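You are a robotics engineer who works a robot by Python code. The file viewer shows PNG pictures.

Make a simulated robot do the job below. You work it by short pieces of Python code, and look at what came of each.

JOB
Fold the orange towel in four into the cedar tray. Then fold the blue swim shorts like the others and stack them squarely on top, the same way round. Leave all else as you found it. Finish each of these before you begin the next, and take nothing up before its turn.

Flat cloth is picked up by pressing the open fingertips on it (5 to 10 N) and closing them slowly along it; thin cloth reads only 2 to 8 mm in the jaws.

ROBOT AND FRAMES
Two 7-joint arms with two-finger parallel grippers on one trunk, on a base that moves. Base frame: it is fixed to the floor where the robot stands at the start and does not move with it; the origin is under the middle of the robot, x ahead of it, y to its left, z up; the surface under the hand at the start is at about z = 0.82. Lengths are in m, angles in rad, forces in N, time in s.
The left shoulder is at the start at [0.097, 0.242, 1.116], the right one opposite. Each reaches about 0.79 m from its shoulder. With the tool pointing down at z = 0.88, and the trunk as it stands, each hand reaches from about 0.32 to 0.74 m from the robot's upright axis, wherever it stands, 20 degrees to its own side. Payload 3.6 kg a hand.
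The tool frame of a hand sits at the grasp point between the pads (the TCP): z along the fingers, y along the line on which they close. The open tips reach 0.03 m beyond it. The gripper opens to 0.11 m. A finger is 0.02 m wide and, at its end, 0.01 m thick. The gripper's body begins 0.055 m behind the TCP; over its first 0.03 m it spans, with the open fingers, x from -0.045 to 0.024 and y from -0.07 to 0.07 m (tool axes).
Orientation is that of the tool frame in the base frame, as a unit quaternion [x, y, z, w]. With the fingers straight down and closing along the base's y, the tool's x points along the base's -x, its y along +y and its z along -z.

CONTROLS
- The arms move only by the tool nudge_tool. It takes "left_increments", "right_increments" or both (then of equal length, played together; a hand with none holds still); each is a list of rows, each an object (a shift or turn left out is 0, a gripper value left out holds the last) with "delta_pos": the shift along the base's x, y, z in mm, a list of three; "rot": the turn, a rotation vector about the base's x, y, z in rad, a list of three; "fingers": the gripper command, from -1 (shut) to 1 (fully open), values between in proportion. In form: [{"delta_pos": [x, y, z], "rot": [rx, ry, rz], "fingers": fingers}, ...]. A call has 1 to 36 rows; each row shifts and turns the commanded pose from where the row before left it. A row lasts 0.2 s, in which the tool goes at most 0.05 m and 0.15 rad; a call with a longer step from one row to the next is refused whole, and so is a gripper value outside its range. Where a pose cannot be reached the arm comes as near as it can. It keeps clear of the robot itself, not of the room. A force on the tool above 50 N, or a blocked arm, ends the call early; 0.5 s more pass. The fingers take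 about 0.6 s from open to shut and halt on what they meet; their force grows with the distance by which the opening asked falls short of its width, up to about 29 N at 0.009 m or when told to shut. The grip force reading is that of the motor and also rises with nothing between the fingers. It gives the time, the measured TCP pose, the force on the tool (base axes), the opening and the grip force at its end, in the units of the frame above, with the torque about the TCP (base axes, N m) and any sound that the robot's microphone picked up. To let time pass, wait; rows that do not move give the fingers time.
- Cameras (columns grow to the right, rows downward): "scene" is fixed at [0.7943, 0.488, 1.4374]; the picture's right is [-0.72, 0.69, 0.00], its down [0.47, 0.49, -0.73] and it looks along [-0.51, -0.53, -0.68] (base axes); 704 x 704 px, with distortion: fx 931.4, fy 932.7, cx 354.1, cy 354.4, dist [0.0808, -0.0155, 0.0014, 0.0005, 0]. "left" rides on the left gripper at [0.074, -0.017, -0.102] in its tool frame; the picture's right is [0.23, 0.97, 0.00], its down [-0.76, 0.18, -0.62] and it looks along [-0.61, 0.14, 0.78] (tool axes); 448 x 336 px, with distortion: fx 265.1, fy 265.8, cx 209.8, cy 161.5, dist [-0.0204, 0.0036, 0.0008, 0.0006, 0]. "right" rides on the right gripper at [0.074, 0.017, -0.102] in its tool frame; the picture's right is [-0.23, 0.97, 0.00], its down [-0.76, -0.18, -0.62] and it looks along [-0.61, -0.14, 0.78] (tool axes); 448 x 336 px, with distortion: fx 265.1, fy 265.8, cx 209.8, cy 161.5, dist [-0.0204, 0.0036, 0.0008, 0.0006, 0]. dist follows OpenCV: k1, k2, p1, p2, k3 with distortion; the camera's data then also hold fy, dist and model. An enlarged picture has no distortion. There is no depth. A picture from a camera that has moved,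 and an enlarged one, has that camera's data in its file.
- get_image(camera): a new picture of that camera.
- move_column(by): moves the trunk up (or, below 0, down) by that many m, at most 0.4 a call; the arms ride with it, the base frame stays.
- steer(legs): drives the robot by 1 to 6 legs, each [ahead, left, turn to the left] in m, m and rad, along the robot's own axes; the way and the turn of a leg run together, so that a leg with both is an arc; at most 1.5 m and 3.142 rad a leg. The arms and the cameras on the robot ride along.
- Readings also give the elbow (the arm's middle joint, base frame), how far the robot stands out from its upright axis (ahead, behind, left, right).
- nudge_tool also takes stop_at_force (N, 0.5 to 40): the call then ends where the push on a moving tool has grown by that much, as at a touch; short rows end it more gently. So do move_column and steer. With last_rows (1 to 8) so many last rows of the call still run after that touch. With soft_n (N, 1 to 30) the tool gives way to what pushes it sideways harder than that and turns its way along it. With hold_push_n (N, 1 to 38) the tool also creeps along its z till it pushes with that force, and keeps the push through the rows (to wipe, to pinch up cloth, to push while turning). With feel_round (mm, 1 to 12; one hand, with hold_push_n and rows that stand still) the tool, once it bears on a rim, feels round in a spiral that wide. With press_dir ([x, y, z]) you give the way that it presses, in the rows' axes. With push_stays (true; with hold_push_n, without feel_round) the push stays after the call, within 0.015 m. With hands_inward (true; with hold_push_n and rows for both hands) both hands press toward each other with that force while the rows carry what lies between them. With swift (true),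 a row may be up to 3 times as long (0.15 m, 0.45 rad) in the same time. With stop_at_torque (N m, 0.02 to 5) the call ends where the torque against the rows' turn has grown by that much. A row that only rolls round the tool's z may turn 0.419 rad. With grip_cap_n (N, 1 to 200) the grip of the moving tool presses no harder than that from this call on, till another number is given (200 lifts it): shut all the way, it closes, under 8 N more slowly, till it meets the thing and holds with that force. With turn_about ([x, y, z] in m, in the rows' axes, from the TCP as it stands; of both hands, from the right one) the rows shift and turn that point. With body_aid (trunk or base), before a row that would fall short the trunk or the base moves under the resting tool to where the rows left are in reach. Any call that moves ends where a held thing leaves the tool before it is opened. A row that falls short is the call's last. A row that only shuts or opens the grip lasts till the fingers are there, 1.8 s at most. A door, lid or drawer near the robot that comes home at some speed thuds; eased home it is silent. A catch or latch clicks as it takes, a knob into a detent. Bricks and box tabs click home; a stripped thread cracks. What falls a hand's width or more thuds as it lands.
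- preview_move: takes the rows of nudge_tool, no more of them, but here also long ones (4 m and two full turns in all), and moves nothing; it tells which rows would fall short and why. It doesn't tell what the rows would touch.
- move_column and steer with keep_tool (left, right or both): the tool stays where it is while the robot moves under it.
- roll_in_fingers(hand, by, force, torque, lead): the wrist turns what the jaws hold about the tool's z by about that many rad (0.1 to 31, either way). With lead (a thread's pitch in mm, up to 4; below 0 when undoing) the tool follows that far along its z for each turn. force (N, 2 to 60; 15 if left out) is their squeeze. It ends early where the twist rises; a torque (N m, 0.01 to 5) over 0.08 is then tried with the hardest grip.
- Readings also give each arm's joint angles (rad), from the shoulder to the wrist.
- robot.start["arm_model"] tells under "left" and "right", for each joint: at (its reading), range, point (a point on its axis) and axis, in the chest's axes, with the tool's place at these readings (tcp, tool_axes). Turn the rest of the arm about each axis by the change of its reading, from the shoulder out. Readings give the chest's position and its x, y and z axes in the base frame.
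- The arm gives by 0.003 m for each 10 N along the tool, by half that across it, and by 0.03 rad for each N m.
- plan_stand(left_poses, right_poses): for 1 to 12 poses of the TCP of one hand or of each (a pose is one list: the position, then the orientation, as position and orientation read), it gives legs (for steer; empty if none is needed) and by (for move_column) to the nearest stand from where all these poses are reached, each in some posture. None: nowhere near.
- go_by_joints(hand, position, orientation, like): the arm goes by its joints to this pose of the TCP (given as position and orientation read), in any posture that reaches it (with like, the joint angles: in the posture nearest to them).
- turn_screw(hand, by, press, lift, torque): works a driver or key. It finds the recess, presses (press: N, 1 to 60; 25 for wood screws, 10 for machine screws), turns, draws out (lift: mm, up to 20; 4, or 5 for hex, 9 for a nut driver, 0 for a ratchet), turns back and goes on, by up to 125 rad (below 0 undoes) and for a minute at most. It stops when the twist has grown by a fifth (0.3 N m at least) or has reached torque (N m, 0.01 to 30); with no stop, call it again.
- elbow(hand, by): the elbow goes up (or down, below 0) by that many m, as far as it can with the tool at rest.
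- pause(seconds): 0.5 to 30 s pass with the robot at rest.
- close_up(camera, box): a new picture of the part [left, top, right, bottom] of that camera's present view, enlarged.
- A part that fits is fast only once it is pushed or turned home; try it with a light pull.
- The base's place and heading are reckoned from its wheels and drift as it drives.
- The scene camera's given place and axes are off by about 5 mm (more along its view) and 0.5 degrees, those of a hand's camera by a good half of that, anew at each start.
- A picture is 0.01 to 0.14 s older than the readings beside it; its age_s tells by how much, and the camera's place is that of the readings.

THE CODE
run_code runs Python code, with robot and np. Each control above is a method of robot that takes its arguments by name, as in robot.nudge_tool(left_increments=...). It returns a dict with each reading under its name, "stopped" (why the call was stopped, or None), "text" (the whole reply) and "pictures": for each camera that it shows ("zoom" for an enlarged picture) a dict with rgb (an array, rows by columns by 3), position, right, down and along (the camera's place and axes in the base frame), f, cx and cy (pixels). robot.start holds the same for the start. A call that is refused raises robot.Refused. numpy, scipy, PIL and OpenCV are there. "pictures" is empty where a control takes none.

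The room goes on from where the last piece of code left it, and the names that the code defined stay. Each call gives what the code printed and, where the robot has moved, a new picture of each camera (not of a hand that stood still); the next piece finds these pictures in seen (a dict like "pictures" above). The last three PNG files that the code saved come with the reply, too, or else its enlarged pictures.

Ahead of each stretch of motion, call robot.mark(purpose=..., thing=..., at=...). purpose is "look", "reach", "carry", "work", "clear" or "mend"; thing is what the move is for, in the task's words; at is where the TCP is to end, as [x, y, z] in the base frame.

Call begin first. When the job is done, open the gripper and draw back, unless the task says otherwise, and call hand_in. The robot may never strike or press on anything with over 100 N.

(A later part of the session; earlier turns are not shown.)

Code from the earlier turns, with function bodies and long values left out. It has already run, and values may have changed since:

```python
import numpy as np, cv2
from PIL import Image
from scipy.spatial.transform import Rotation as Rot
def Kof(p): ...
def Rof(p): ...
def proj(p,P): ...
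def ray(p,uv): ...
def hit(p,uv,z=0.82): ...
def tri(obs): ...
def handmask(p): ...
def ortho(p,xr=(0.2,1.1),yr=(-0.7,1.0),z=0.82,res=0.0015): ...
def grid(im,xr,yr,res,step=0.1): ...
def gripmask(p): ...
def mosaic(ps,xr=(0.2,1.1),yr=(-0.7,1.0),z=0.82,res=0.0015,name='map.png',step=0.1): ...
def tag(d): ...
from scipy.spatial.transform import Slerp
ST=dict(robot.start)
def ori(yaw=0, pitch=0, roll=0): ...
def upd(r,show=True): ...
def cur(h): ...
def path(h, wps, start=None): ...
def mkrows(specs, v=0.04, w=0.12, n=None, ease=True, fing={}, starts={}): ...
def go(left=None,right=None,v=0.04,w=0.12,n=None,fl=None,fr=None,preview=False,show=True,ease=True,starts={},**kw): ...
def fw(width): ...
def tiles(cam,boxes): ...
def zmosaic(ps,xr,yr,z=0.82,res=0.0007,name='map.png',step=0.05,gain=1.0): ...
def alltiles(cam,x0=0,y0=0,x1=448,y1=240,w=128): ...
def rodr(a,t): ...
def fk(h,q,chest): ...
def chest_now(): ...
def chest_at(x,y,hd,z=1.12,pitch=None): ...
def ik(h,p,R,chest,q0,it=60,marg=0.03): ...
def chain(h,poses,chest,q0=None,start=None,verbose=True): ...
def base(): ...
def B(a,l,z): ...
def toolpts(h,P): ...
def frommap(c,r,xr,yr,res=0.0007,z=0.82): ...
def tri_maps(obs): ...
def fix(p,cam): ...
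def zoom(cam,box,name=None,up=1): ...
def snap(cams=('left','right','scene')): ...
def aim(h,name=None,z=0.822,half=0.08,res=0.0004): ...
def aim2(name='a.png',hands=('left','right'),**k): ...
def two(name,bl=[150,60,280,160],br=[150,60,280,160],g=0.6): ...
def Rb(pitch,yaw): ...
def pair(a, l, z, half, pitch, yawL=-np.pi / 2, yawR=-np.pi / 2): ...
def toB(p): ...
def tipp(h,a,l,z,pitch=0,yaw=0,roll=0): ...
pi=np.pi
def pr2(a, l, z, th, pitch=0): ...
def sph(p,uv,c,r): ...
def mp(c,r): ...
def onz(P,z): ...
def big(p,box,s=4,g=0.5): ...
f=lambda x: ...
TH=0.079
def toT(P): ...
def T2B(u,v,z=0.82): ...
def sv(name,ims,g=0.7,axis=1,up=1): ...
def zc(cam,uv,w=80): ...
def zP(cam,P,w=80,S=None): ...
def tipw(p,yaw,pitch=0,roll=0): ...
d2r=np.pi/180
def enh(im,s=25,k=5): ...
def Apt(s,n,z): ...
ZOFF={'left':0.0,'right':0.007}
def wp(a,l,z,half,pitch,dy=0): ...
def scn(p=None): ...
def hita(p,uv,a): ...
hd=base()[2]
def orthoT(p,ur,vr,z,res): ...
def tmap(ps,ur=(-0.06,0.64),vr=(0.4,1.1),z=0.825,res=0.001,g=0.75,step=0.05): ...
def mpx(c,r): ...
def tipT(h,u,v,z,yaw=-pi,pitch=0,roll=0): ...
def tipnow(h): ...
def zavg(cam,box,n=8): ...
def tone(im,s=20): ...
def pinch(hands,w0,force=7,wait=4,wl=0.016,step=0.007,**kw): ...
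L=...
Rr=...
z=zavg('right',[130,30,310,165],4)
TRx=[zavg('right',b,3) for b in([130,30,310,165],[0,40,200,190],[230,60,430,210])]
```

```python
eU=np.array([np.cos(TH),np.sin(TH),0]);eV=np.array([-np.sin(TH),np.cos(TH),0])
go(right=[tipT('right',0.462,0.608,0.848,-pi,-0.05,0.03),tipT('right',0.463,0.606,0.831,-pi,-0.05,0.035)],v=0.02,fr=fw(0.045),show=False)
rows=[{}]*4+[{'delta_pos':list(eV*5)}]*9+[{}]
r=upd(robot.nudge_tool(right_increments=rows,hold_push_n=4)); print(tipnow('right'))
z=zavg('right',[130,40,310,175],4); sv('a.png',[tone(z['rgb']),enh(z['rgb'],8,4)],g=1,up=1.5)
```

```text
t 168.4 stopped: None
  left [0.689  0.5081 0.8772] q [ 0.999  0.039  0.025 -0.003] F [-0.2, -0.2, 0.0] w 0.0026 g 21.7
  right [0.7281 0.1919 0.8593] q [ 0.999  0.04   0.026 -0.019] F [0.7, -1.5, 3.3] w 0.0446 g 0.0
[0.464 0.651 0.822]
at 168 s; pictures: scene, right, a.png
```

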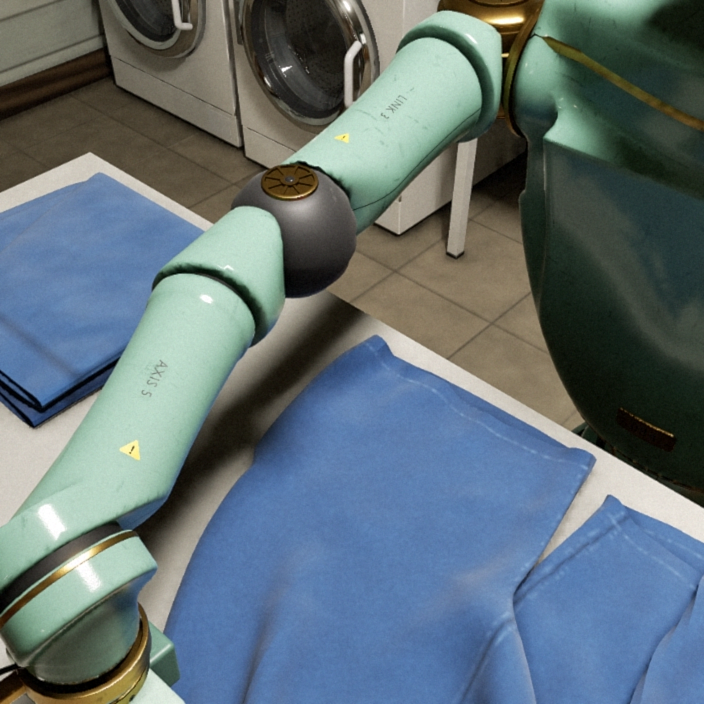

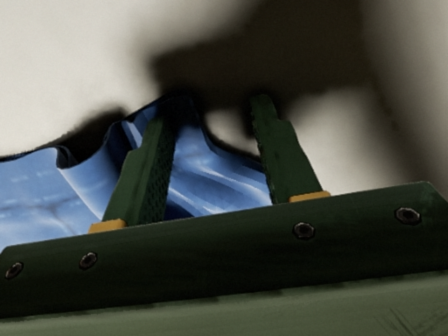

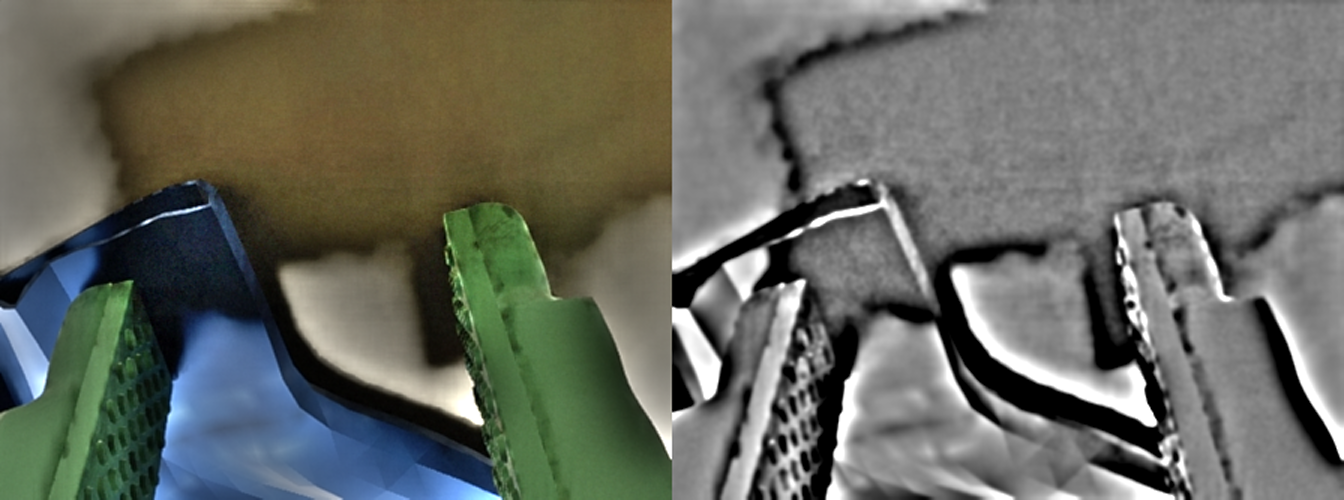

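```python
ws=[0.0446,0.037,0.03,0.023,0.016,0.0]
rows=[{'fingers':float(fw(ws[i+1])),'delta_pos':list(eV*(ws[i]-max(ws[i+1],0.003))*500)} for i in range(len(ws)-1)]+[{'fingers':-1.0}]
r=upd(robot.nudge_tool(right_increments=rows,hold_push_n=6)); print(tipnow('right'))
if r['right_grip_force']<12: r=upd(robot.nudge_tool(right_increments=[{'fingers':-1.0,'delta_pos':[0,0,1.0]},{'fingers':-1.0}]))
z=zavg('right',[130,60,290,180],4); sv('a.png',[tone(z['rgb']),enh(z['rgb'],8,4)],g=1,up=1.5)
```

```text
t 169.7 stopped: None
  left [0.689  0.5082 0.8772] q [ 0.999  0.039  0.025 -0.003] F [-0.1, -0.4, 0.2] w 0.0026 g 21.5
  right [0.7263 0.2047 0.8595] q [ 0.999  0.04   0.026 -0.018] F [1.5, -1.1, 5.0] w 0.0159 g 0.1
[0.463 0.664 0.823]
t 170.5 stopped: None
  left [0.6891 0.5085 0.8771] q [ 0.999  0.039  0.025 -0.003] F [-0.4, -0.6, 0.0] w 0.0026 g 21.3
  right [0.7252 0.2056 0.8601] q [ 0.999  0.04   0.022 -0.019] F [-0.1, -0.2, 2.3] w 0.0029 g 29.2
at 171 s; pictures: scene, right, a.png
```

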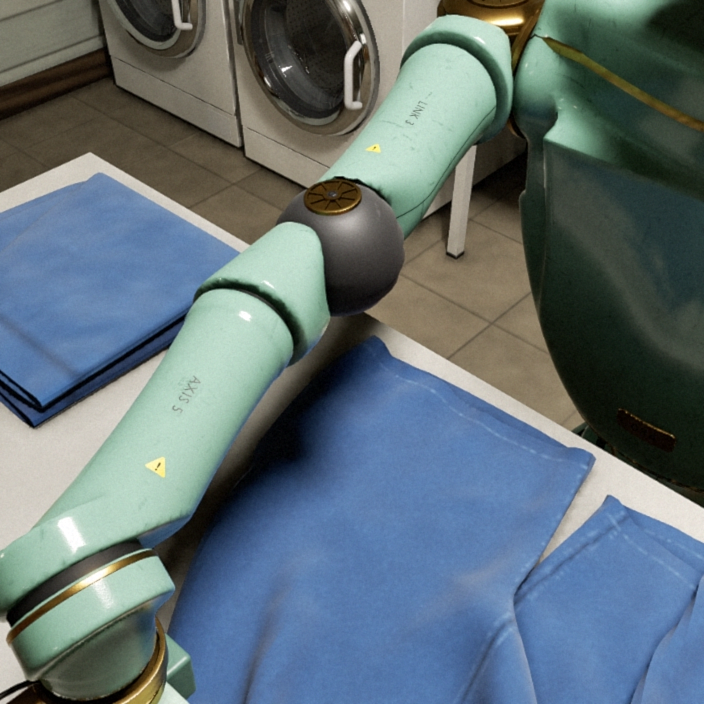

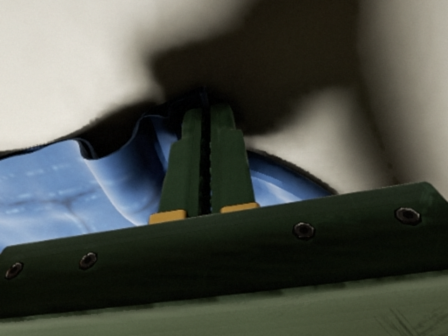

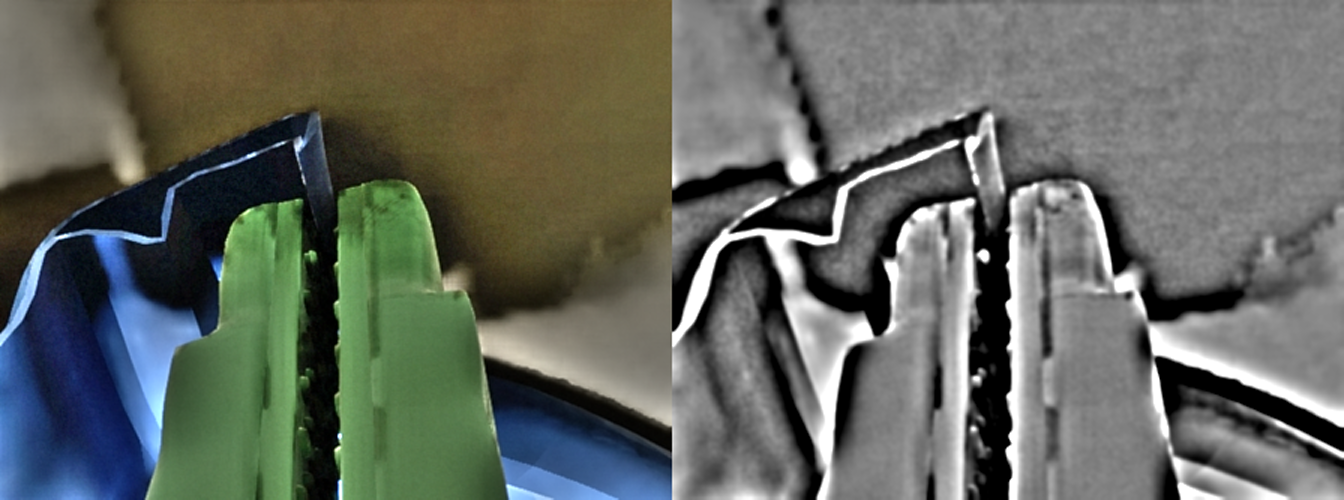

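```python
print(tipnow('left'),tipnow('right'))
W=[(tipT('left',0.447,0.965,0.89,-pi,-0.1),tipT('right',0.452,0.645,0.875,-pi,-0.1)),wp(0.64,0.05,1.02,0.17,-0.35),wp(0.585,0.03,1.20,0.174,-0.65),wp(0.55,0.02,1.39,0.176,-1.0)]
robot.mark(purpose='work',thing='blue swim shorts',at=list(W[-1][0][0]))
r=go(left=[w[0] for w in W],right=[w[1] for w in W],preview=True,v=0.03)
if 'every row is in reach' in r['text']:
    go(left=[w[0] for w in W],right=[w[1] for w in W],v=0.03)
    ey=np.array([-np.sin(hd),np.cos(hd),0]);n=10
    r=upd(robot.nudge_tool(left_increments=[{'delta_pos':list(ey*3)}]*n,right_increments=[{'delta_pos':list(-ey*3)}]*n,stop_at_force=2.5))
    tL=toolpts('left',[0,0,0.03]);tR=toolpts('right',[0,0,0.03]);print(np.linalg.norm(tL-tR))
    S20=snap(); Image.fromarray(np.clip((S20['scene']['rgb']/255.)**0.45*255,0,255).astype(np.uint8)).save('c.png')
```

```text
[0.45  0.969 0.847] [0.462 0.665 0.823]
22 rows; every row is in reach
t 175.4 stopped: None
  left [0.5312 0.4491 1.406 ] q [ 0.876  0.036  0.48  -0.02 ] F [0.1, -0.7, -0.9] w 0.0026 g 21.5
  right [0.5602 0.0987 1.4108] q [ 0.877  0.032  0.479 -0.017] F [-1.1, 3.4, -1.4] w 0.0029 g 29.0
t 177.3 stopped: stopped in row 6 (left hand): the force on the tool changed by as much as was asked; the commanded pose now lies on the row's line, as far along as the tool got
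  left [0.5302 0.4606 1.4058] q [ 0.876  0.036  0.481 -0.016] F [0.2, -2.7, -0.8] w 0.0027 g 22.1
  right [0.5607 0.0859 1.4111] q [ 0.877  0.032  0.479 -0.018] F [-1.2, 5.6, -1.1] w 0.0029 g 29.4
0.37598206688895386
at 179 s; pictures: scene, right, left, c.png
```

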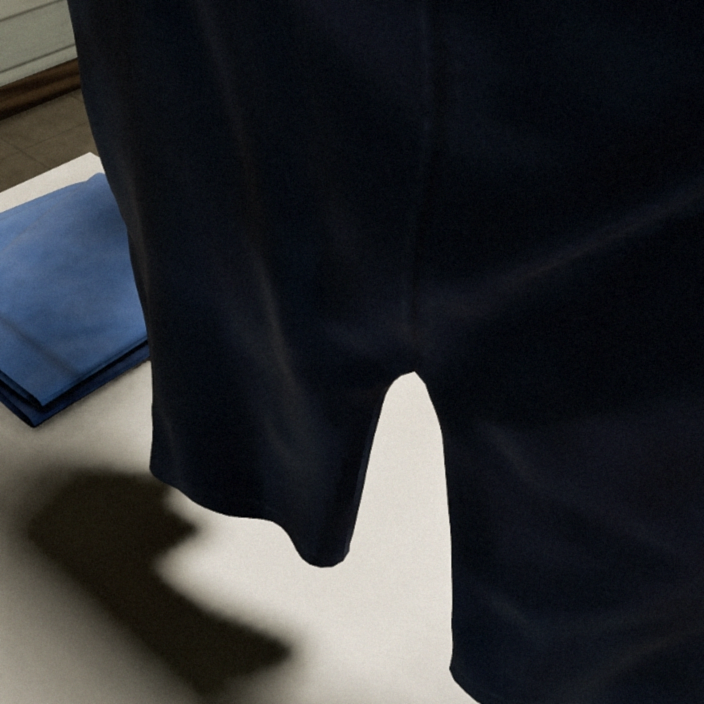

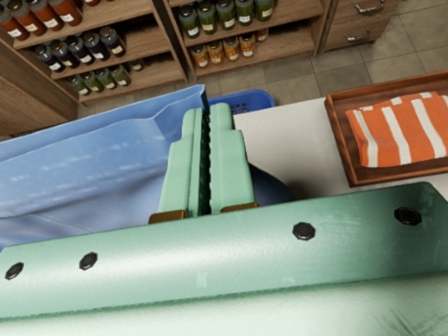

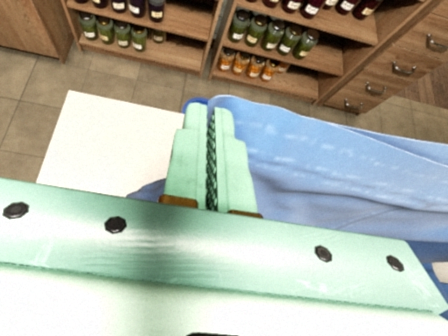

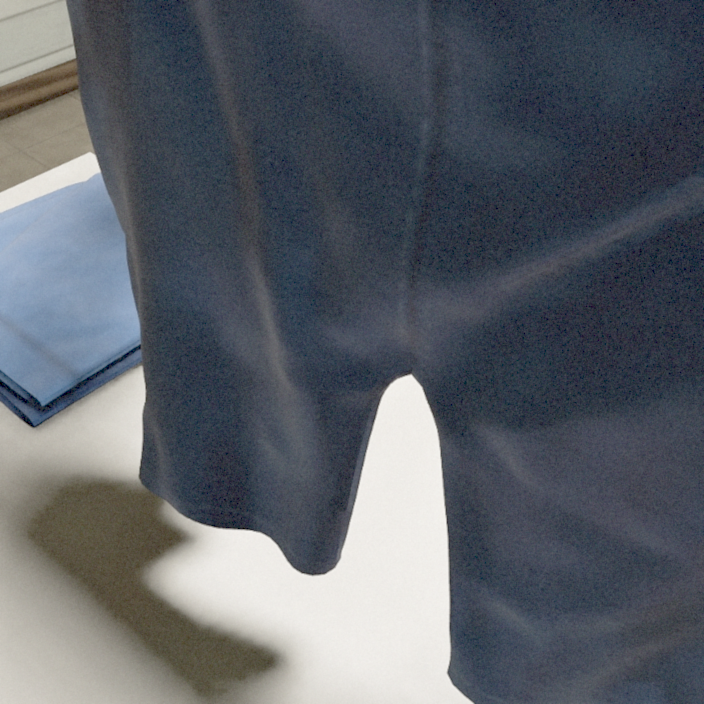

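```python
def relT(h,u,v,z,ur,th,yaw=-pi,pitch=0,roll=0):
    # pose for a robot standing at (ur, v=0) turned by th, expressed at the present base
    R=Rot.from_euler('z',hd-th)*Rot.from_euler('y',pitch)*Rot.from_euler('x',roll)*ori(yaw)
    du=u-ur; a=du*np.cos(th)+v*np.sin(th); l=-du*np.sin(th)+v*np.cos(th)
    return (B(a,l,z+ZOFF[h])-R.apply([0,0,0.03]),R)
def prev(left=None,right=None):
    kw={}
    for h,ps in(('left',left),('right',right)):
        if ps is None: continue
        p,R=cur(h);rows=[]
        for P,Q in ps:
            rows.append({'delta_pos':list((P-p)*1000),'rot':list((Q*R.inv()).as_rotvec())});p,R=P,Q
        kw[h+'_increments']=rows
    t=robot.preview_move(**kw)['text']; print(t); return t
for ur,th,v0 in((-0.26,0,0.19),(-0.27,0,0.14),(-0.27,-0.35,0.03),(-0.27,-0.35,-0.03),(-0.28,-0.6,-0.08)):
    print('---',ur,th,v0)
    D=0.28
    Lp=[relT('left',0.45,v0,1.1,ur,th,pitch=-0.6),relT('left',0.495,v0-0.09,0.835,ur,th,pitch=-0.6),relT('left',0.495,v0-0.09,0.835,ur,th,pitch=-0.6),relT('left',0.495,v0-0.14,0.94,ur,th,pitch=-0.6),relT('left',0.495,v0-0.19,0.84,ur,th,pitch=-0.6,roll=0.3)]
    Rp=[relT('right',0.2,v0-0.3,1.1,ur,th),relT('right',0.1,v0-0.1,0.95,ur,th,pitch=0.1),relT('right',0.04,v0,0.825,ur,th,pitch=0.15),relT('right',0.04,v0-0.14,1.02,ur,th,pitch=0.25),relT('right',0.04,v0-0.28,0.84,ur,th,pitch=0.15,roll=0.3)]
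    prev(Lp,Rp)
```

```text
--- -0.26 0 0.19
left hand would fall short: row 5 (row 5: joint 2 at its end (1 is at the shoulder); short by 0.006 m and 0.017 rad; the last pose is in reach with the trunk moved by -0.15 m; with body_aid the robot looks for a place from which the rows are in reach)
right hand would fall short: row 5 (row 5: joint 4 at its end (1 is at the shoulder); short by 0.018 m and 0.017 rad; the last pose is in reach with the trunk moved by 0.05 m; with body_aid the robot looks for a place from which the rows are in reach)
--- -0.27 0 0.14
left hand would fall short: row 5 (row 5: joint 2 at its end (1 is at the shoulder); short by 0.063 m and 0.157 rad; the last pose is in reach with the trunk moved by -0.15 m; with body_aid the robot looks for a place from which the rows are in reach)
right hand would fall short: row 5 (row 5: joint 4 at its end (1 is at the shoulder); short by 0.036 m and 0.052 rad; the last pose is in reach with the trunk moved by 0.05 m; with body_aid the robot looks for a place from which the rows are in reach)
--- -0.27 -0.35 0.03
left hand would fall short: row 5 (row 5: the arm is stretched; short by 0.018 m and 0.052 rad; the last pose is in reach with the trunk moved by -0.15 m; with body_aid the robot looks for a place from which the rows are in reach)
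--- -0.27 -0.35 -0.03
left hand would fall short: row 5 (row 5: the arm is stretched; short by 0.074 m and 0.175 rad; the last pose is in reach with the trunk moved by -0.15 m; with body_aid the robot looks for a place from which the rows are in reach)
--- -0.28 -0.6 -0.08
left hand would fall short: row 5 (row 5: the arm is stretched; short by 0.04 m and 0.087 rad; the last pose is in reach with the trunk moved by -0.1 m; with body_aid the robot looks for a place from which the rows are in reach)
at 184 s; pictures: scene
```

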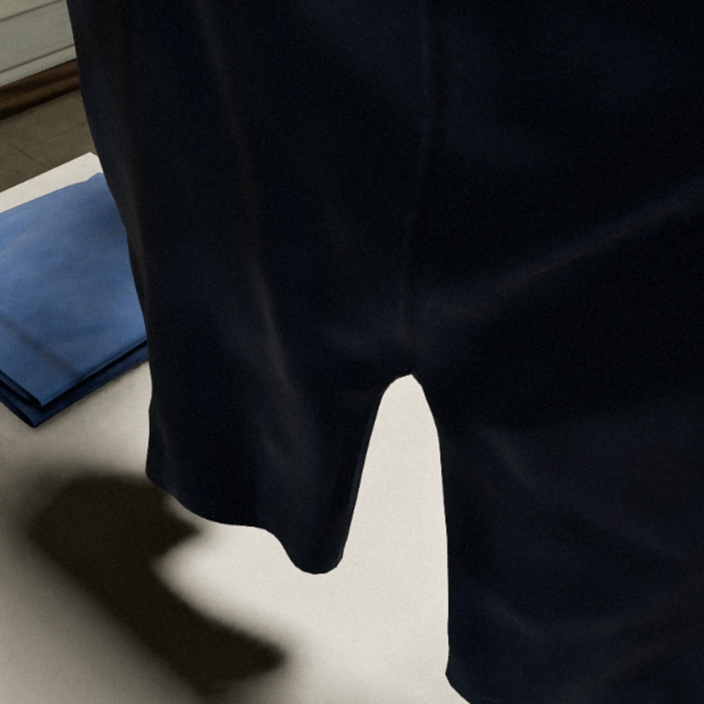

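```python
half=0.187
robot.mark(purpose='work',thing='blue swim shorts',at=list(T2B(0.495,0.94,0.86)))
r=upd(robot.steer(legs=[[-0.31,0.115,0.0]]),False); print(base(),toT(np.r_[base()[:2],0]))
hd=base()[2]
W=[wp(0.505,0.0,1.33,half,-0.9),wp(0.495,-0.05,1.20,half,-0.65),wp(0.52,-0.085,1.11,half,-0.5),wp(0.555,-0.09,1.085,half,-0.45)]
r=go(left=[w[0] for w in W],right=[w[1] for w in W],preview=True,v=0.03)
if 'every row is in reach' in r['text']:
    go(left=[w[0] for w in W],right=[w[1] for w in W],v=0.03)
    print(tipnow('left'),tipnow('right'))
```

```text
[-0.2922, 0.3046, 0.077] [[-0.546  0.843]]
14 rows; every row is in reach
t 190.6 stopped: None
  left [0.2397 0.4423 1.1114] q [ 0.973  0.04   0.226 -0.008] F [0.2, -1.7, -1.0] w 0.0027 g 22.1
  right [0.2691 0.0699 1.1183] q [ 0.974  0.037  0.224 -0.01 ] F [-0.2, 3.3, -1.5] w 0.0029 g 28.7
[0.008 0.938 1.084] [0.008 0.565 1.084]
at 191 s; pictures: scene, right, left
```

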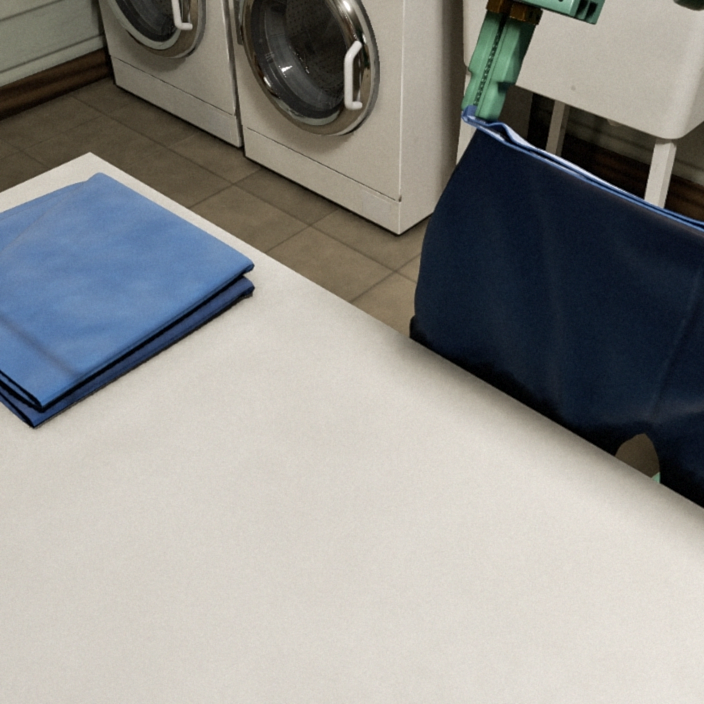

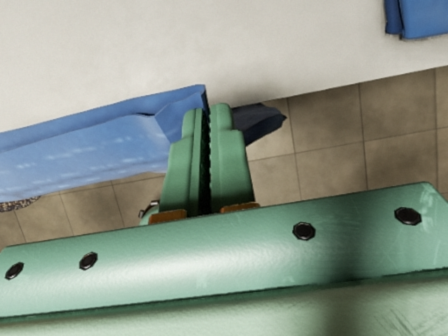

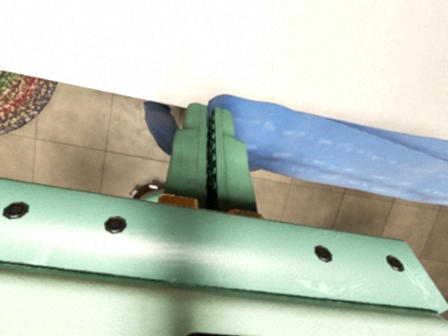

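```python
S21=snap()
def edgepts(p,pts,z):
    out=[]
    g=cv2.GaussianBlur(p['rgb'].astype(np.float32).mean(2),(0,0),0.8)
    for x,y in pts:
        col=g[y-8:y+9,x]; d=np.abs(np.diff(col)); k=d.argmax(); out.append([x,y-8+k+0.5])
    return toT(hit(p,out,z))
print(edgepts(S21['right'],[(310,94),(380,80),(440,68)],0.827),edgepts(S21['left'],[(5,71),(70,84),(130,96)],0.82))
r=upd(robot.steer(legs=[[0.285,0.0,0.0]]),False); print(base(),toT(np.r_[base()[:2],0]))
hd=base()[2]
def wT(u,z,pitch,c=0.752): return (tipT('left',u,c+half,z,-pi,pitch),tipT('right',u,c-half,z,-pi,pitch))
W=[wT(0.35,1.025,-0.45),wT(0.42,0.945,-0.48),wT(0.47,0.875,-0.52),wT(0.487,0.838,-0.55)]
r=go(left=[w[0] for w in W],right=[w[1] for w in W],preview=True,v=0.025)
if 'every row is in reach' in r['text']:
    go(left=[w[0] for w in W],right=[w[1] for w in W],v=0.025)
    print(tipnow('left'),tipnow('right'),ST['left_elbow'],ST['right_elbow'])
    S22=snap(); Image.fromarray(tmap([scn(S22['scene'])])).save('a.png')
```

```text
[[0.005 0.443]
 [0.004 0.345]
 [0.004 0.266]] [[0.005 1.206]
 [0.006 1.117]
 [0.005 1.03 ]]
[-0.0068, 0.3207, 0.079] [[-0.26   0.837]]
15 rows; every row is in reach
t 204.7 stopped: None
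  left [0.7136 0.4805 0.8632] q [ 0.962  0.037  0.271 -0.01 ] F [-0.7, -1.4, 0.0] w 0.0027 g 22.1
  right [0.7429 0.1081 0.871 ] q [ 0.962  0.039  0.271 -0.013] F [-0.7, 2.7, -0.1] w 0.0029 g 29.3
[0.486 0.939 0.838] [0.486 0.566 0.838] [0.385, 0.6492, 1.006] [0.4, -0.057, 1.044]
at 205 s; pictures: scene, right, left, a.png
```

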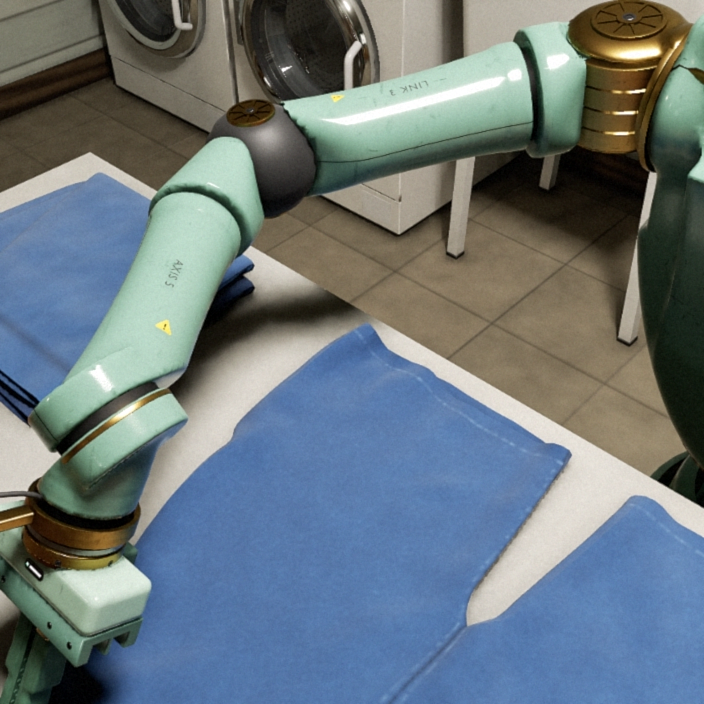

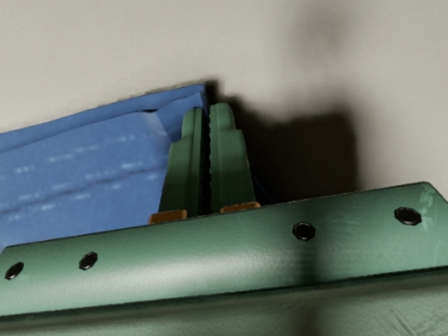

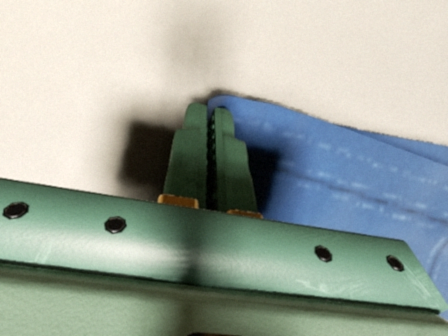

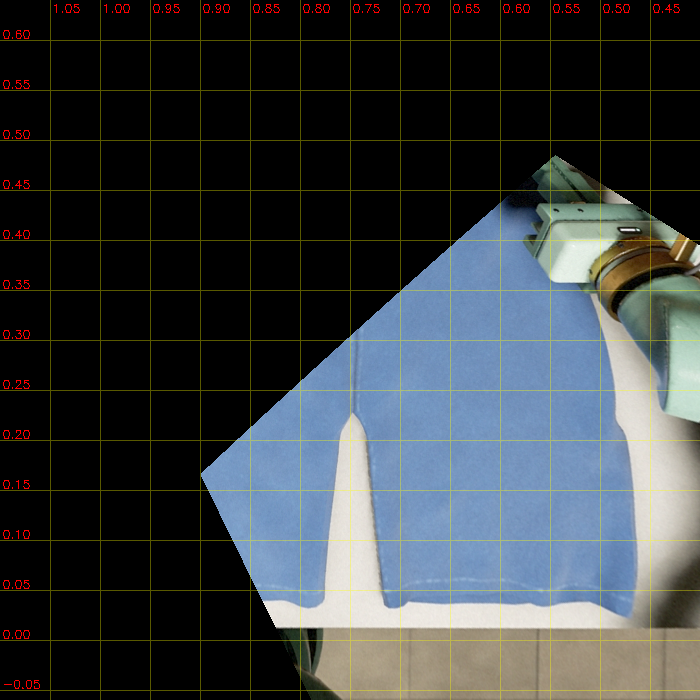

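```python
def segd(p1,q1,p2,q2):
    t=np.linspace(0,1,25)[:,None];a=p1+(q1-p1)*t;b=p2+(q2-p2)*t
    return np.linalg.norm(a[:,None]-b[None],axis=2).min()
Rp=[tipT('right',0.475,0.57,0.90,-pi,-0.5),tipT('right',0.26,0.72,1.0,-pi,-0.15),tipT('right',0.085,0.97,0.96,-pi,0.05),tipT('right',0.05,1.015,0.85,-pi,0.08),tipT('right',0.05,1.015,0.822,-pi,0.08)]
prev(right=Rp)
q=chain('right',Rp,chest_now())
_,_,pl_,_=fk('left',ST['left_joint angles'],chest_now());P,R,pr_,_=fk('right',q,chest_now())
print(toT(pl_),pl_[:,2].round(3));print(toT(pr_),pr_[:,2].round(3))
print([round(segd(pl_[i],pl_[j],pr_[k],pr_[m]),3) for i,j in((1,3),(3,5)) for k,m in((3,5),(5,6))],segd(pl_[1],pl_[3],pr_[6],P),segd(pl_[3],pl_[5],pr_[6],P))
```

```text
every row is in reach
right [0.733 0.112 0.933] err 0.000 0.00 worst 0.000 [ 1.86  0.67 -1.51  1.28 -2.3   1.47  0.23] elbow [ 0.4  -0.06  1.08]
right [0.517 0.245 1.037] err 0.000 0.00 worst 0.000 [ 2.16  0.56 -1.49  1.79 -2.11  2.11  0.53] elbow [ 0.4  -0.03  1.16]
right [0.328 0.481 0.997] err 0.000 0.00 worst 0.000 [ 2.02 -0.2  -1.35  1.61 -2.07  2.14  1.12] elbow [0.41 0.21 1.13]
right [0.291 0.523 0.887] err 0.000 0.00 worst 0.000 [ 1.78 -0.35 -1.52  1.56 -2.2   1.97  1.27] elbow [0.4  0.25 1.06]
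right [0.291 0.523 0.859] err 0.000 0.00 worst 0.000 [ 1.72 -0.35 -1.57  1.56 -2.23  1.93  1.29] elbow [0.4  0.25 1.04]
[[-0.146  1.014]
 [-0.146  1.082]
 [-0.058  1.106]
 [ 0.156  1.133]
 [ 0.239  1.083]
 [ 0.37   0.939]
 [ 0.399  0.939]] [1.072 1.072 1.05  1.006 1.006 1.026 0.979]
[[-0.145  0.667]
 [-0.145  0.599]
 [-0.058  0.631]
 [ 0.136  0.734]
 [ 0.133  0.83 ]
 [ 0.068  1.015]
 [ 0.063  1.015]] [1.072 1.072 1.062 1.04  1.04  1.048 0.994]
[np.float64(0.103), np.float64(0.101), np.float64(0.153), np.float64(0.149)] 0.10687109023274169 0.1504017438775163
at 205 s; pictures: scene
```

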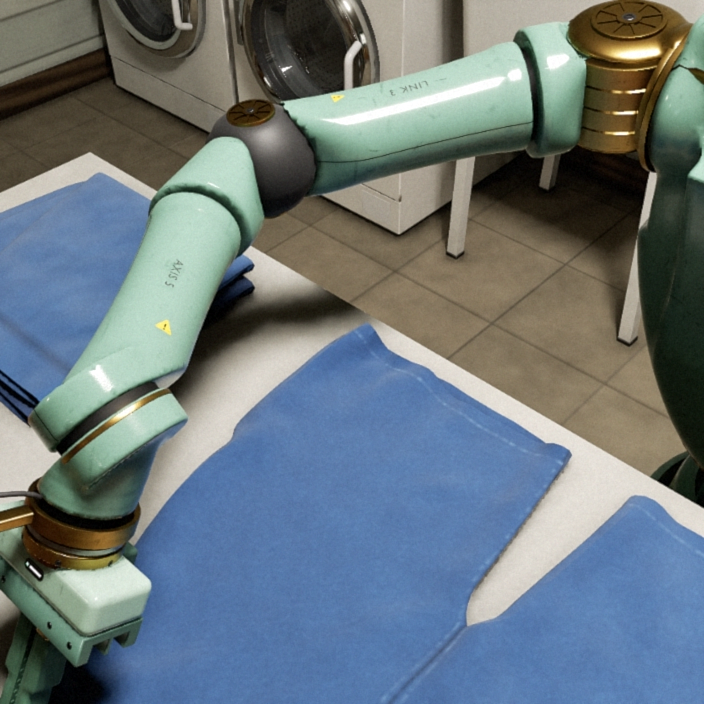

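```python
def chestT(u,v,th):
    P=T2B(u,v); return chest_at(P[0],P[1],TH+th,z=1.0755,pitch=0.268)
print(chestT(-0.26,0.837,0)[0],ST['chest position'])
def solve(h,poses,chest,q0):
    q=np.array(q0,float);worst=0
    P,Rc,_,_=fk(h,q,chest);Rc=Rot.from_matrix(Rc)
    for p,R in poses:
        n=int(max(np.linalg.norm(p-P)/0.03,(R*Rc.inv()).magnitude()/0.15))+1; sl=Slerp([0,1],Rot.concatenate([Rc,R]))
        for s in np.linspace(0,1,n+1)[1:]: q,e,ea,el=ik(h,P+(p-P)*s,sl(s),chest,q)
        P,Rc=p,R
    return q,e
for ur,vr,th in((-0.26,0.837,0),(-0.26,0.89,0),(-0.26,0.90,-0.15),(-0.26,0.93,-0.25),(-0.26,0.98,-0.3),(-0.26,1.0,-0.4),(-0.26,1.05,-0.5)):
    ch=chestT(ur,vr,th)
    ql,el=solve('left',[cur('left')],ch,ST['left_joint angles']); qr,er=solve('right',Rp,ch,ST['right_joint angles'])
    _,_,pl_,_=fk('left',ql,ch);P,R,pr_,_=fk('right',qr,ch)
    D=0.30; ch2=chestT(ur,vr-D,th)
    ql2,el2=solve('left',[tipT('left',0.486,0.566,0.845,-pi,-0.55,0.25)],ch2,ql); qr2,er2=solve('right',[tipT('right',0.05,0.48,0.84,-pi,0.15,0.25)],ch2,qr)
    print(ur,vr,th,'clear',round(min(segd(pl_[i],pl_[j],pr_[k],pr_[m]) for i,j in((1,3),(3,5)) for k,m in((3,5),(5,6))),3),'L',ql[[1,3]].round(2),'R',qr[[1,3]].round(2),'end L',ql2[[1,3]].round(2),round(el2,3),'R',qr2[[1,3]].round(2),round(er2,3))
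```

```text
[0.08905748 0.32873116 1.0755    ] [0.0889, 0.3323, 1.0769]
-0.26 0.837 0 clear 0.1 L [0.26 1.14] R [-0.36  1.54] end L [-0.16  0.66] 0.0 R [0.6  2.44] 0.0
-0.26 0.89 0 clear 0.121 L [0.11 1.01] R [-0.2   1.77] end L [-0.37  0.37] 0.008 R [0.8  2.48] 0.006
-0.26 0.9 -0.15 clear 0.131 L [0.38 1.27] R [-0.33  1.66] end L [-0.05  0.77] 0.0 R [0.65 2.38] 0.0
-0.26 0.93 -0.25 clear 0.142 L [0.48 1.36] R [-0.35  1.68] end L [0.06 0.88] 0.0 R [0.63 2.31] 0.0
code7:32: RuntimeWarning: divide by zero encountered in scalar divide
  s=min(1,0.3/np.abs(dq).max()); q=np.clip(q+s*dq,lo,hi)
-0.26 0.98 -0.3 clear 0.18 L [0.42 1.31] R [-0.37  0.06] end L [-0.05  0.69] 0.0 R [-0.37  0.06] 0.205
-0.26 1.0 -0.4 clear 0.212 L [0.55 1.41] R [-0.37  0.06] end L [0.1  0.85] 0.0 R [-0.37  0.06] 0.185
-0.26 1.05 -0.5 clear 0.192 L [0.58 1.4 ] R [-0.37  1.82] end L [0.11 0.78] 0.0 R [0.45 2.05] 0.0
at 205 s; pictures: none, as the robot has not moved
```

```python
robot.mark(purpose='clear',thing='blue swim shorts',at=list(tipT('right',0.22,0.68,1.02,-pi,-0.1)[0]))
go(left=[tipT('left',0.486,0.937,0.836,-pi,-0.55)],right=[tipT('right',0.486,0.567,0.833,-pi,-0.55)],n=1,show=False)
upd(robot.nudge_tool(right_increments=[{'fingers':fw(0.026)},{}]),False)
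go(right=[tipT('right',0.47,0.567,0.88,-pi,-0.52),tipT('right',0.36,0.60,0.98,-pi,-0.3),tipT('right',0.22,0.68,1.02,-pi+0.25,-0.05)],v=0.045,fr=(fw(0.045),0.5))
robot.mark(purpose='reach',thing='blue swim shorts',at=list(tipT('right',0.05,1.015,0.825,-pi,0.05)[0]))
r=upd(robot.steer(legs=[[-0.013,0.104,-0.25]],keep_tool='left')); print(base(),toT(np.r_[base()[:2],0]),tipnow('left'),tipnow('right'))
hd=base()[2]
print(ST['left_joint angles'],ST['right_joint angles'],ST['left_elbow'],ST['right_elbow'])
S23=snap(); Image.fromarray(np.hstack([tmap([S23['right']]),tmap([scn(S23['scene'])])])).save('a.png')
```

```text
t 208.4 stopped: None
  left [0.7138 0.4779 0.8623] q [ 0.962  0.037  0.271 -0.01 ] F [-0.6, -0.4, 0.2] w 0.0026 g 21.8
  right [0.4834 0.2021 1.0576] q [0.986 0.165 0.025 0.003] F [0.5, 0.1, -0.5] w 0.0449 g 0.0
t 211.3 stopped: None
  left [0.7143 0.4776 0.8619] q [ 0.961  0.037  0.273 -0.01 ] F [-0.5, -0.4, 0.1] w 0.0026 g 22.0
  right [0.4292 0.1891 1.0579] q [0.999 0.04  0.024 0.005] F [0.4, -0.1, -0.4] w 0.0449 g 0.0
[-0.0098, 0.4275, -0.172] [[-0.255  0.943]] [0.487 0.936 0.836] [0.165 0.671 1.021]
[1.569, 0.426, -1.283, 1.328, 1.318, -1.707, -1.511] [2.248, 0.686, -1.506, 1.873, -1.988, 2.199, 0.204] [0.4399, 0.7009, 1.0018] [0.2622, -0.0411, 1.1769]
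at 211 s; pictures: scene, right, a.png
```

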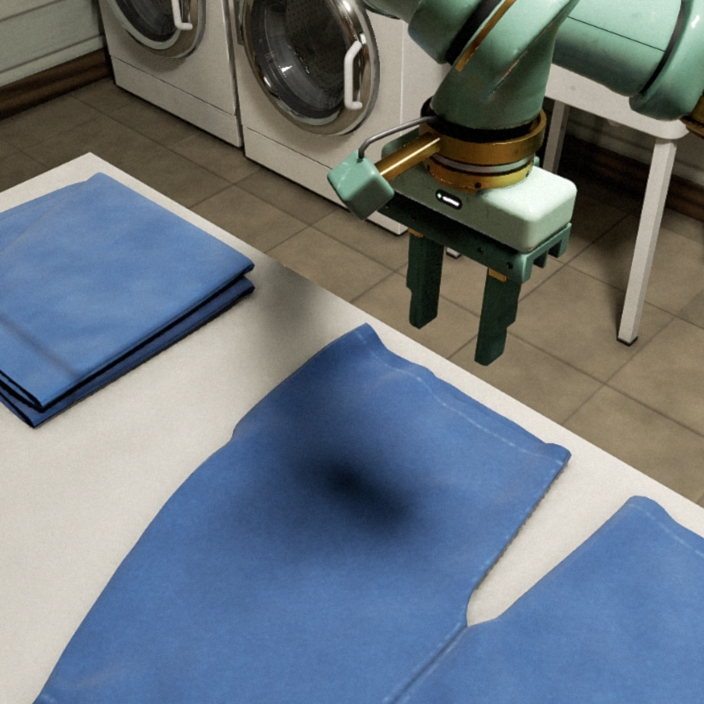

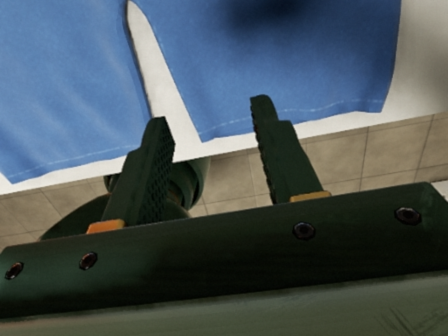

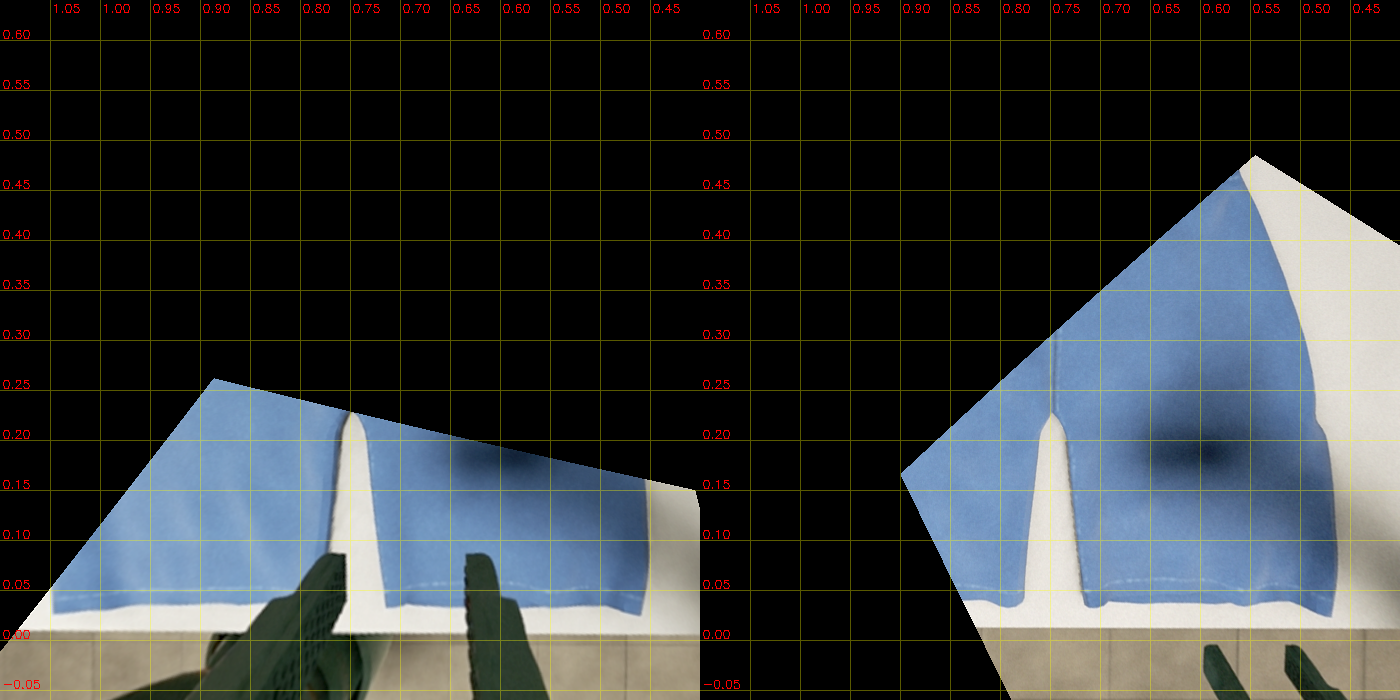

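```python
Rp=[tipT('right',0.11,0.88,0.985,-pi,0.0),tipT('right',0.062,1.0,0.90,-pi,0.0),tipT('right',0.056,1.03,0.858,-pi,0.0,-0.03)]
r=go(right=Rp,preview=True)
prev(right=Rp+[tipT('right',0.055,1.04,0.822,-pi,0.0,-0.035)])
if 'every row is in reach' in r['text']:
    go(right=Rp,v=0.04)
    print(ST['right_joint angles'],ST['right_elbow'],ST['left_elbow'],tipnow('right'))
    T=[zavg('right',b,2) for b in([100,20,320,185],)]
    Image.fromarray(tmap(T,(-0.01,0.13),(0.94,1.10),res=0.00025,z=0.836,g=0.5,step=0.02)).save('b.png')
```

```text
13 rows; every row is in reach
every row is in reach
t 214.3 stopped: None
  left [0.7143 0.4779 0.862 ] q [ 0.961  0.037  0.273 -0.01 ] F [-0.1, -0.3, -0.1] w 0.0026 g 21.2
  right [0.2937 0.5394 0.8948] q [0.999 0.039 0.001 0.015] F [0.4, -0.2, -0.4] w 0.0449 g 0.1
[1.873, -0.374, -1.552, 1.693, -2.168, 1.957, 1.178] [0.357, 0.2629, 1.084] [0.4399, 0.7009, 1.0018] [0.056 1.03  0.858]
code57:22: RuntimeWarning: invalid value encountered in sqrt
  out=np.clip((acc/np.maximum(Wt,1e-6)[...,None]/255.)**g*255,0,255).astype(np.uint8)
at 214 s; pictures: scene, right, b.png
```

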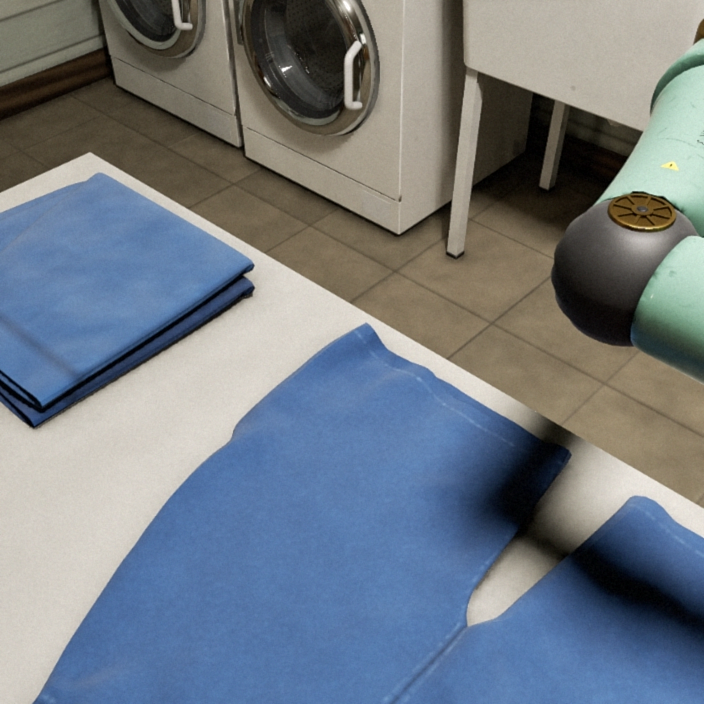

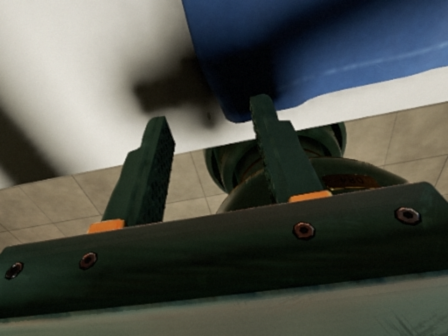

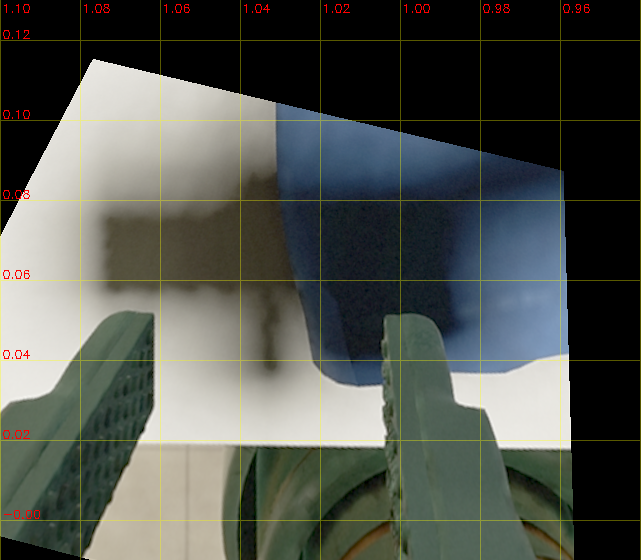

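```python
go(right=[tipT('right',0.056,1.029,0.831,-pi,0.0,-0.035)],v=0.02,show=False)
def edgepinch(spec,w0,force=5,wait=4):
    # spec: {hand: unit vector toward the inner finger}
    ws=list(np.linspace(w0,0.016,max(2,int(round((w0-0.016)/0.0075))+1)))
    kw={}
    for h,d in spec.items():
        rows=[{}]*wait+[{'fingers':float(fw(ws[i+1])),'delta_pos':list(d*(ws[i]-ws[i+1])*500)} for i in range(len(ws)-1)]+[{'fingers':-1.0,'delta_pos':list(d*3)},{'fingers':-1.0,'delta_pos':list(d*2)},{'fingers':-1.0}]
        kw[h+'_increments']=rows
    r=upd(robot.nudge_tool(**kw,hold_push_n=force))
    loose=[h for h in spec if r[h+'_grip_force']<12]
    if loose: r=upd(robot.nudge_tool(**{h+'_increments':[{'fingers':-1.0,'delta_pos':[0,0,0.7]},{'fingers':-1.0}] for h in loose}))
    return r
edgepinch({'right':-eV},0.045); print(tipnow('left'),tipnow('right'))
z=zavg('right',[130,60,290,180],3); sv('a.png',[tone(z['rgb']),enh(z['rgb'],8,4)],g=1,up=1.5)
```

```text
t 217.6 stopped: None
  left [0.7142 0.4782 0.862 ] q [ 0.961  0.037  0.273 -0.01 ] F [-0.5, -0.8, 0.0] w 0.0026 g 21.5
  right [0.2947 0.5192 0.8579] q [0.999 0.039 0.002 0.017] F [0.5, 1.4, 5.0] w 0.0025 g 29.0
[0.487 0.937 0.836] [0.056 1.01  0.821]
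at 218 s; pictures: scene, right, a.png
```

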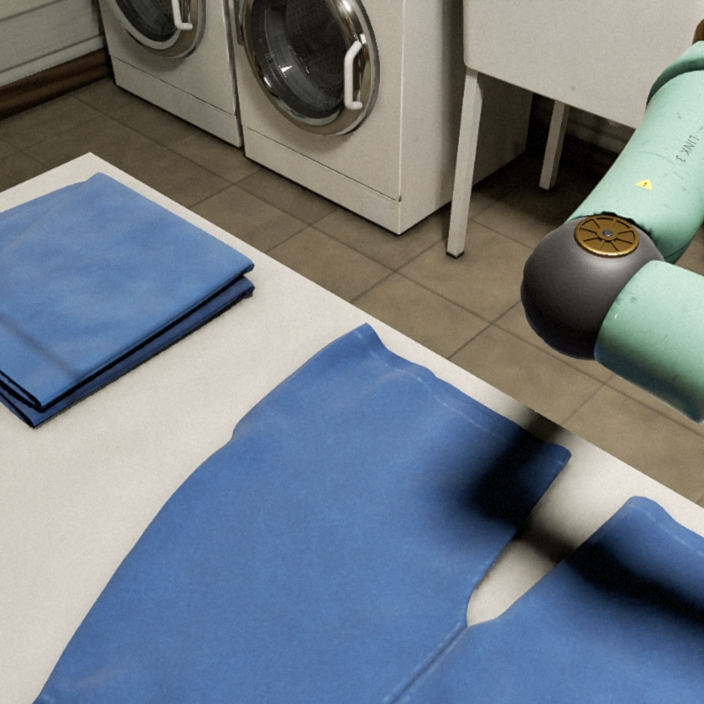

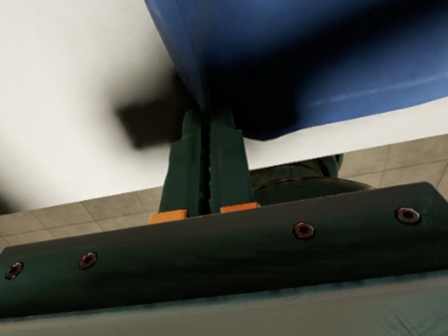

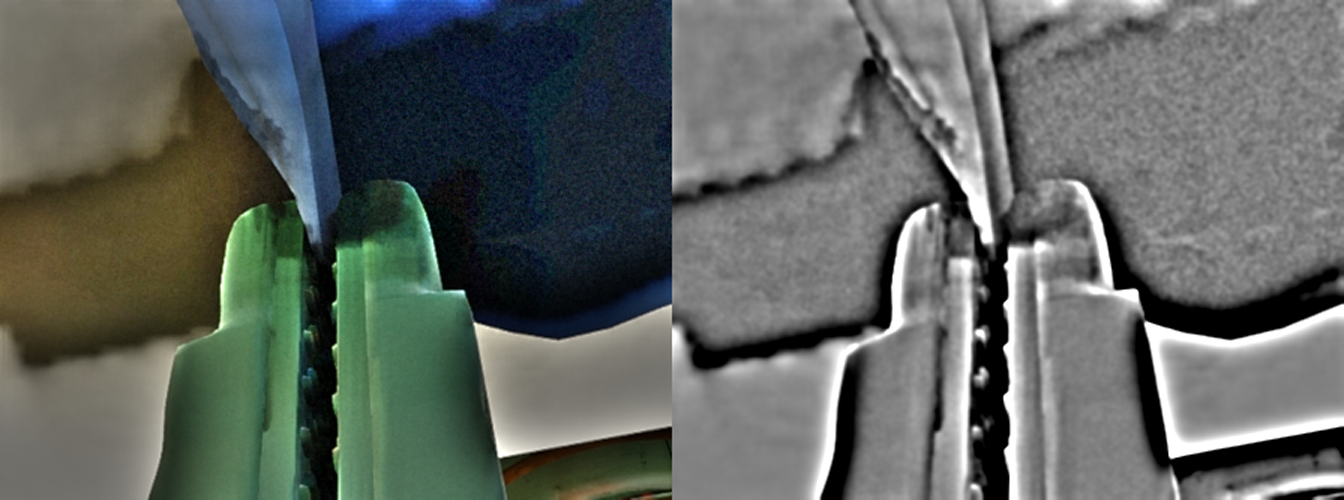

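```python
c=0.75
L=[tipT('left',0.487,c+0.178,0.875,-pi,-0.55),tipT('left',0.487,c+0.145,0.927,-pi,-0.55,0.05)]
Rr=[tipT('right',0.056,c+0.24,0.90,-pi,0.08),tipT('right',0.058,c+0.15,1.01,-pi,0.22,0.05)]
r=go(left=L,right=Rr,preview=True,v=0.025)
if 'every row is in reach' in r['text']:
    robot.mark(purpose='work',thing='blue swim shorts',at=list(tipT('left',0.487,0.566,0.84,-pi,-0.55,0.3)[0]))
    go(left=L,right=Rr,v=0.025)
    th=base()[2]-TH
    r=upd(robot.steer(legs=[[float(-0.285*np.sin(th)),float(-0.285*np.cos(th)),0.0]])); print(base(),toT(np.r_[base()[:2],0]),tipnow('left'),tipnow('right'))
    hd=base()[2]
```

```text
11 rows; every row is in reach
t 220.3 stopped: None
  left [0.7181 0.4357 0.9526] q [ 0.961  0.046  0.272 -0.032] F [-0.8, -0.4, -0.7] w 0.0026 g 21.5
  right [0.3123 0.4079 1.0451] q [ 0.993  0.038 -0.111 -0.017] F [1.0, -0.6, -1.2] w 0.0025 g 29.5
t 223.0 stopped: None
  left [0.7429 0.1506 0.9526] q [ 0.961  0.046  0.271 -0.036] F [-0.5, -0.2, -0.3] w 0.0026 g 21.7
  right [0.3368 0.1228 1.0446] q [ 0.993  0.039 -0.111 -0.019] F [0.8, -1.0, -1.0] w 0.0025 g 29.1
[0.0096, 0.1397, -0.174] [[-0.258  0.655]] [0.489 0.609 0.927] [0.06  0.614 1.008]
at 223 s; pictures: scene, right, left
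```

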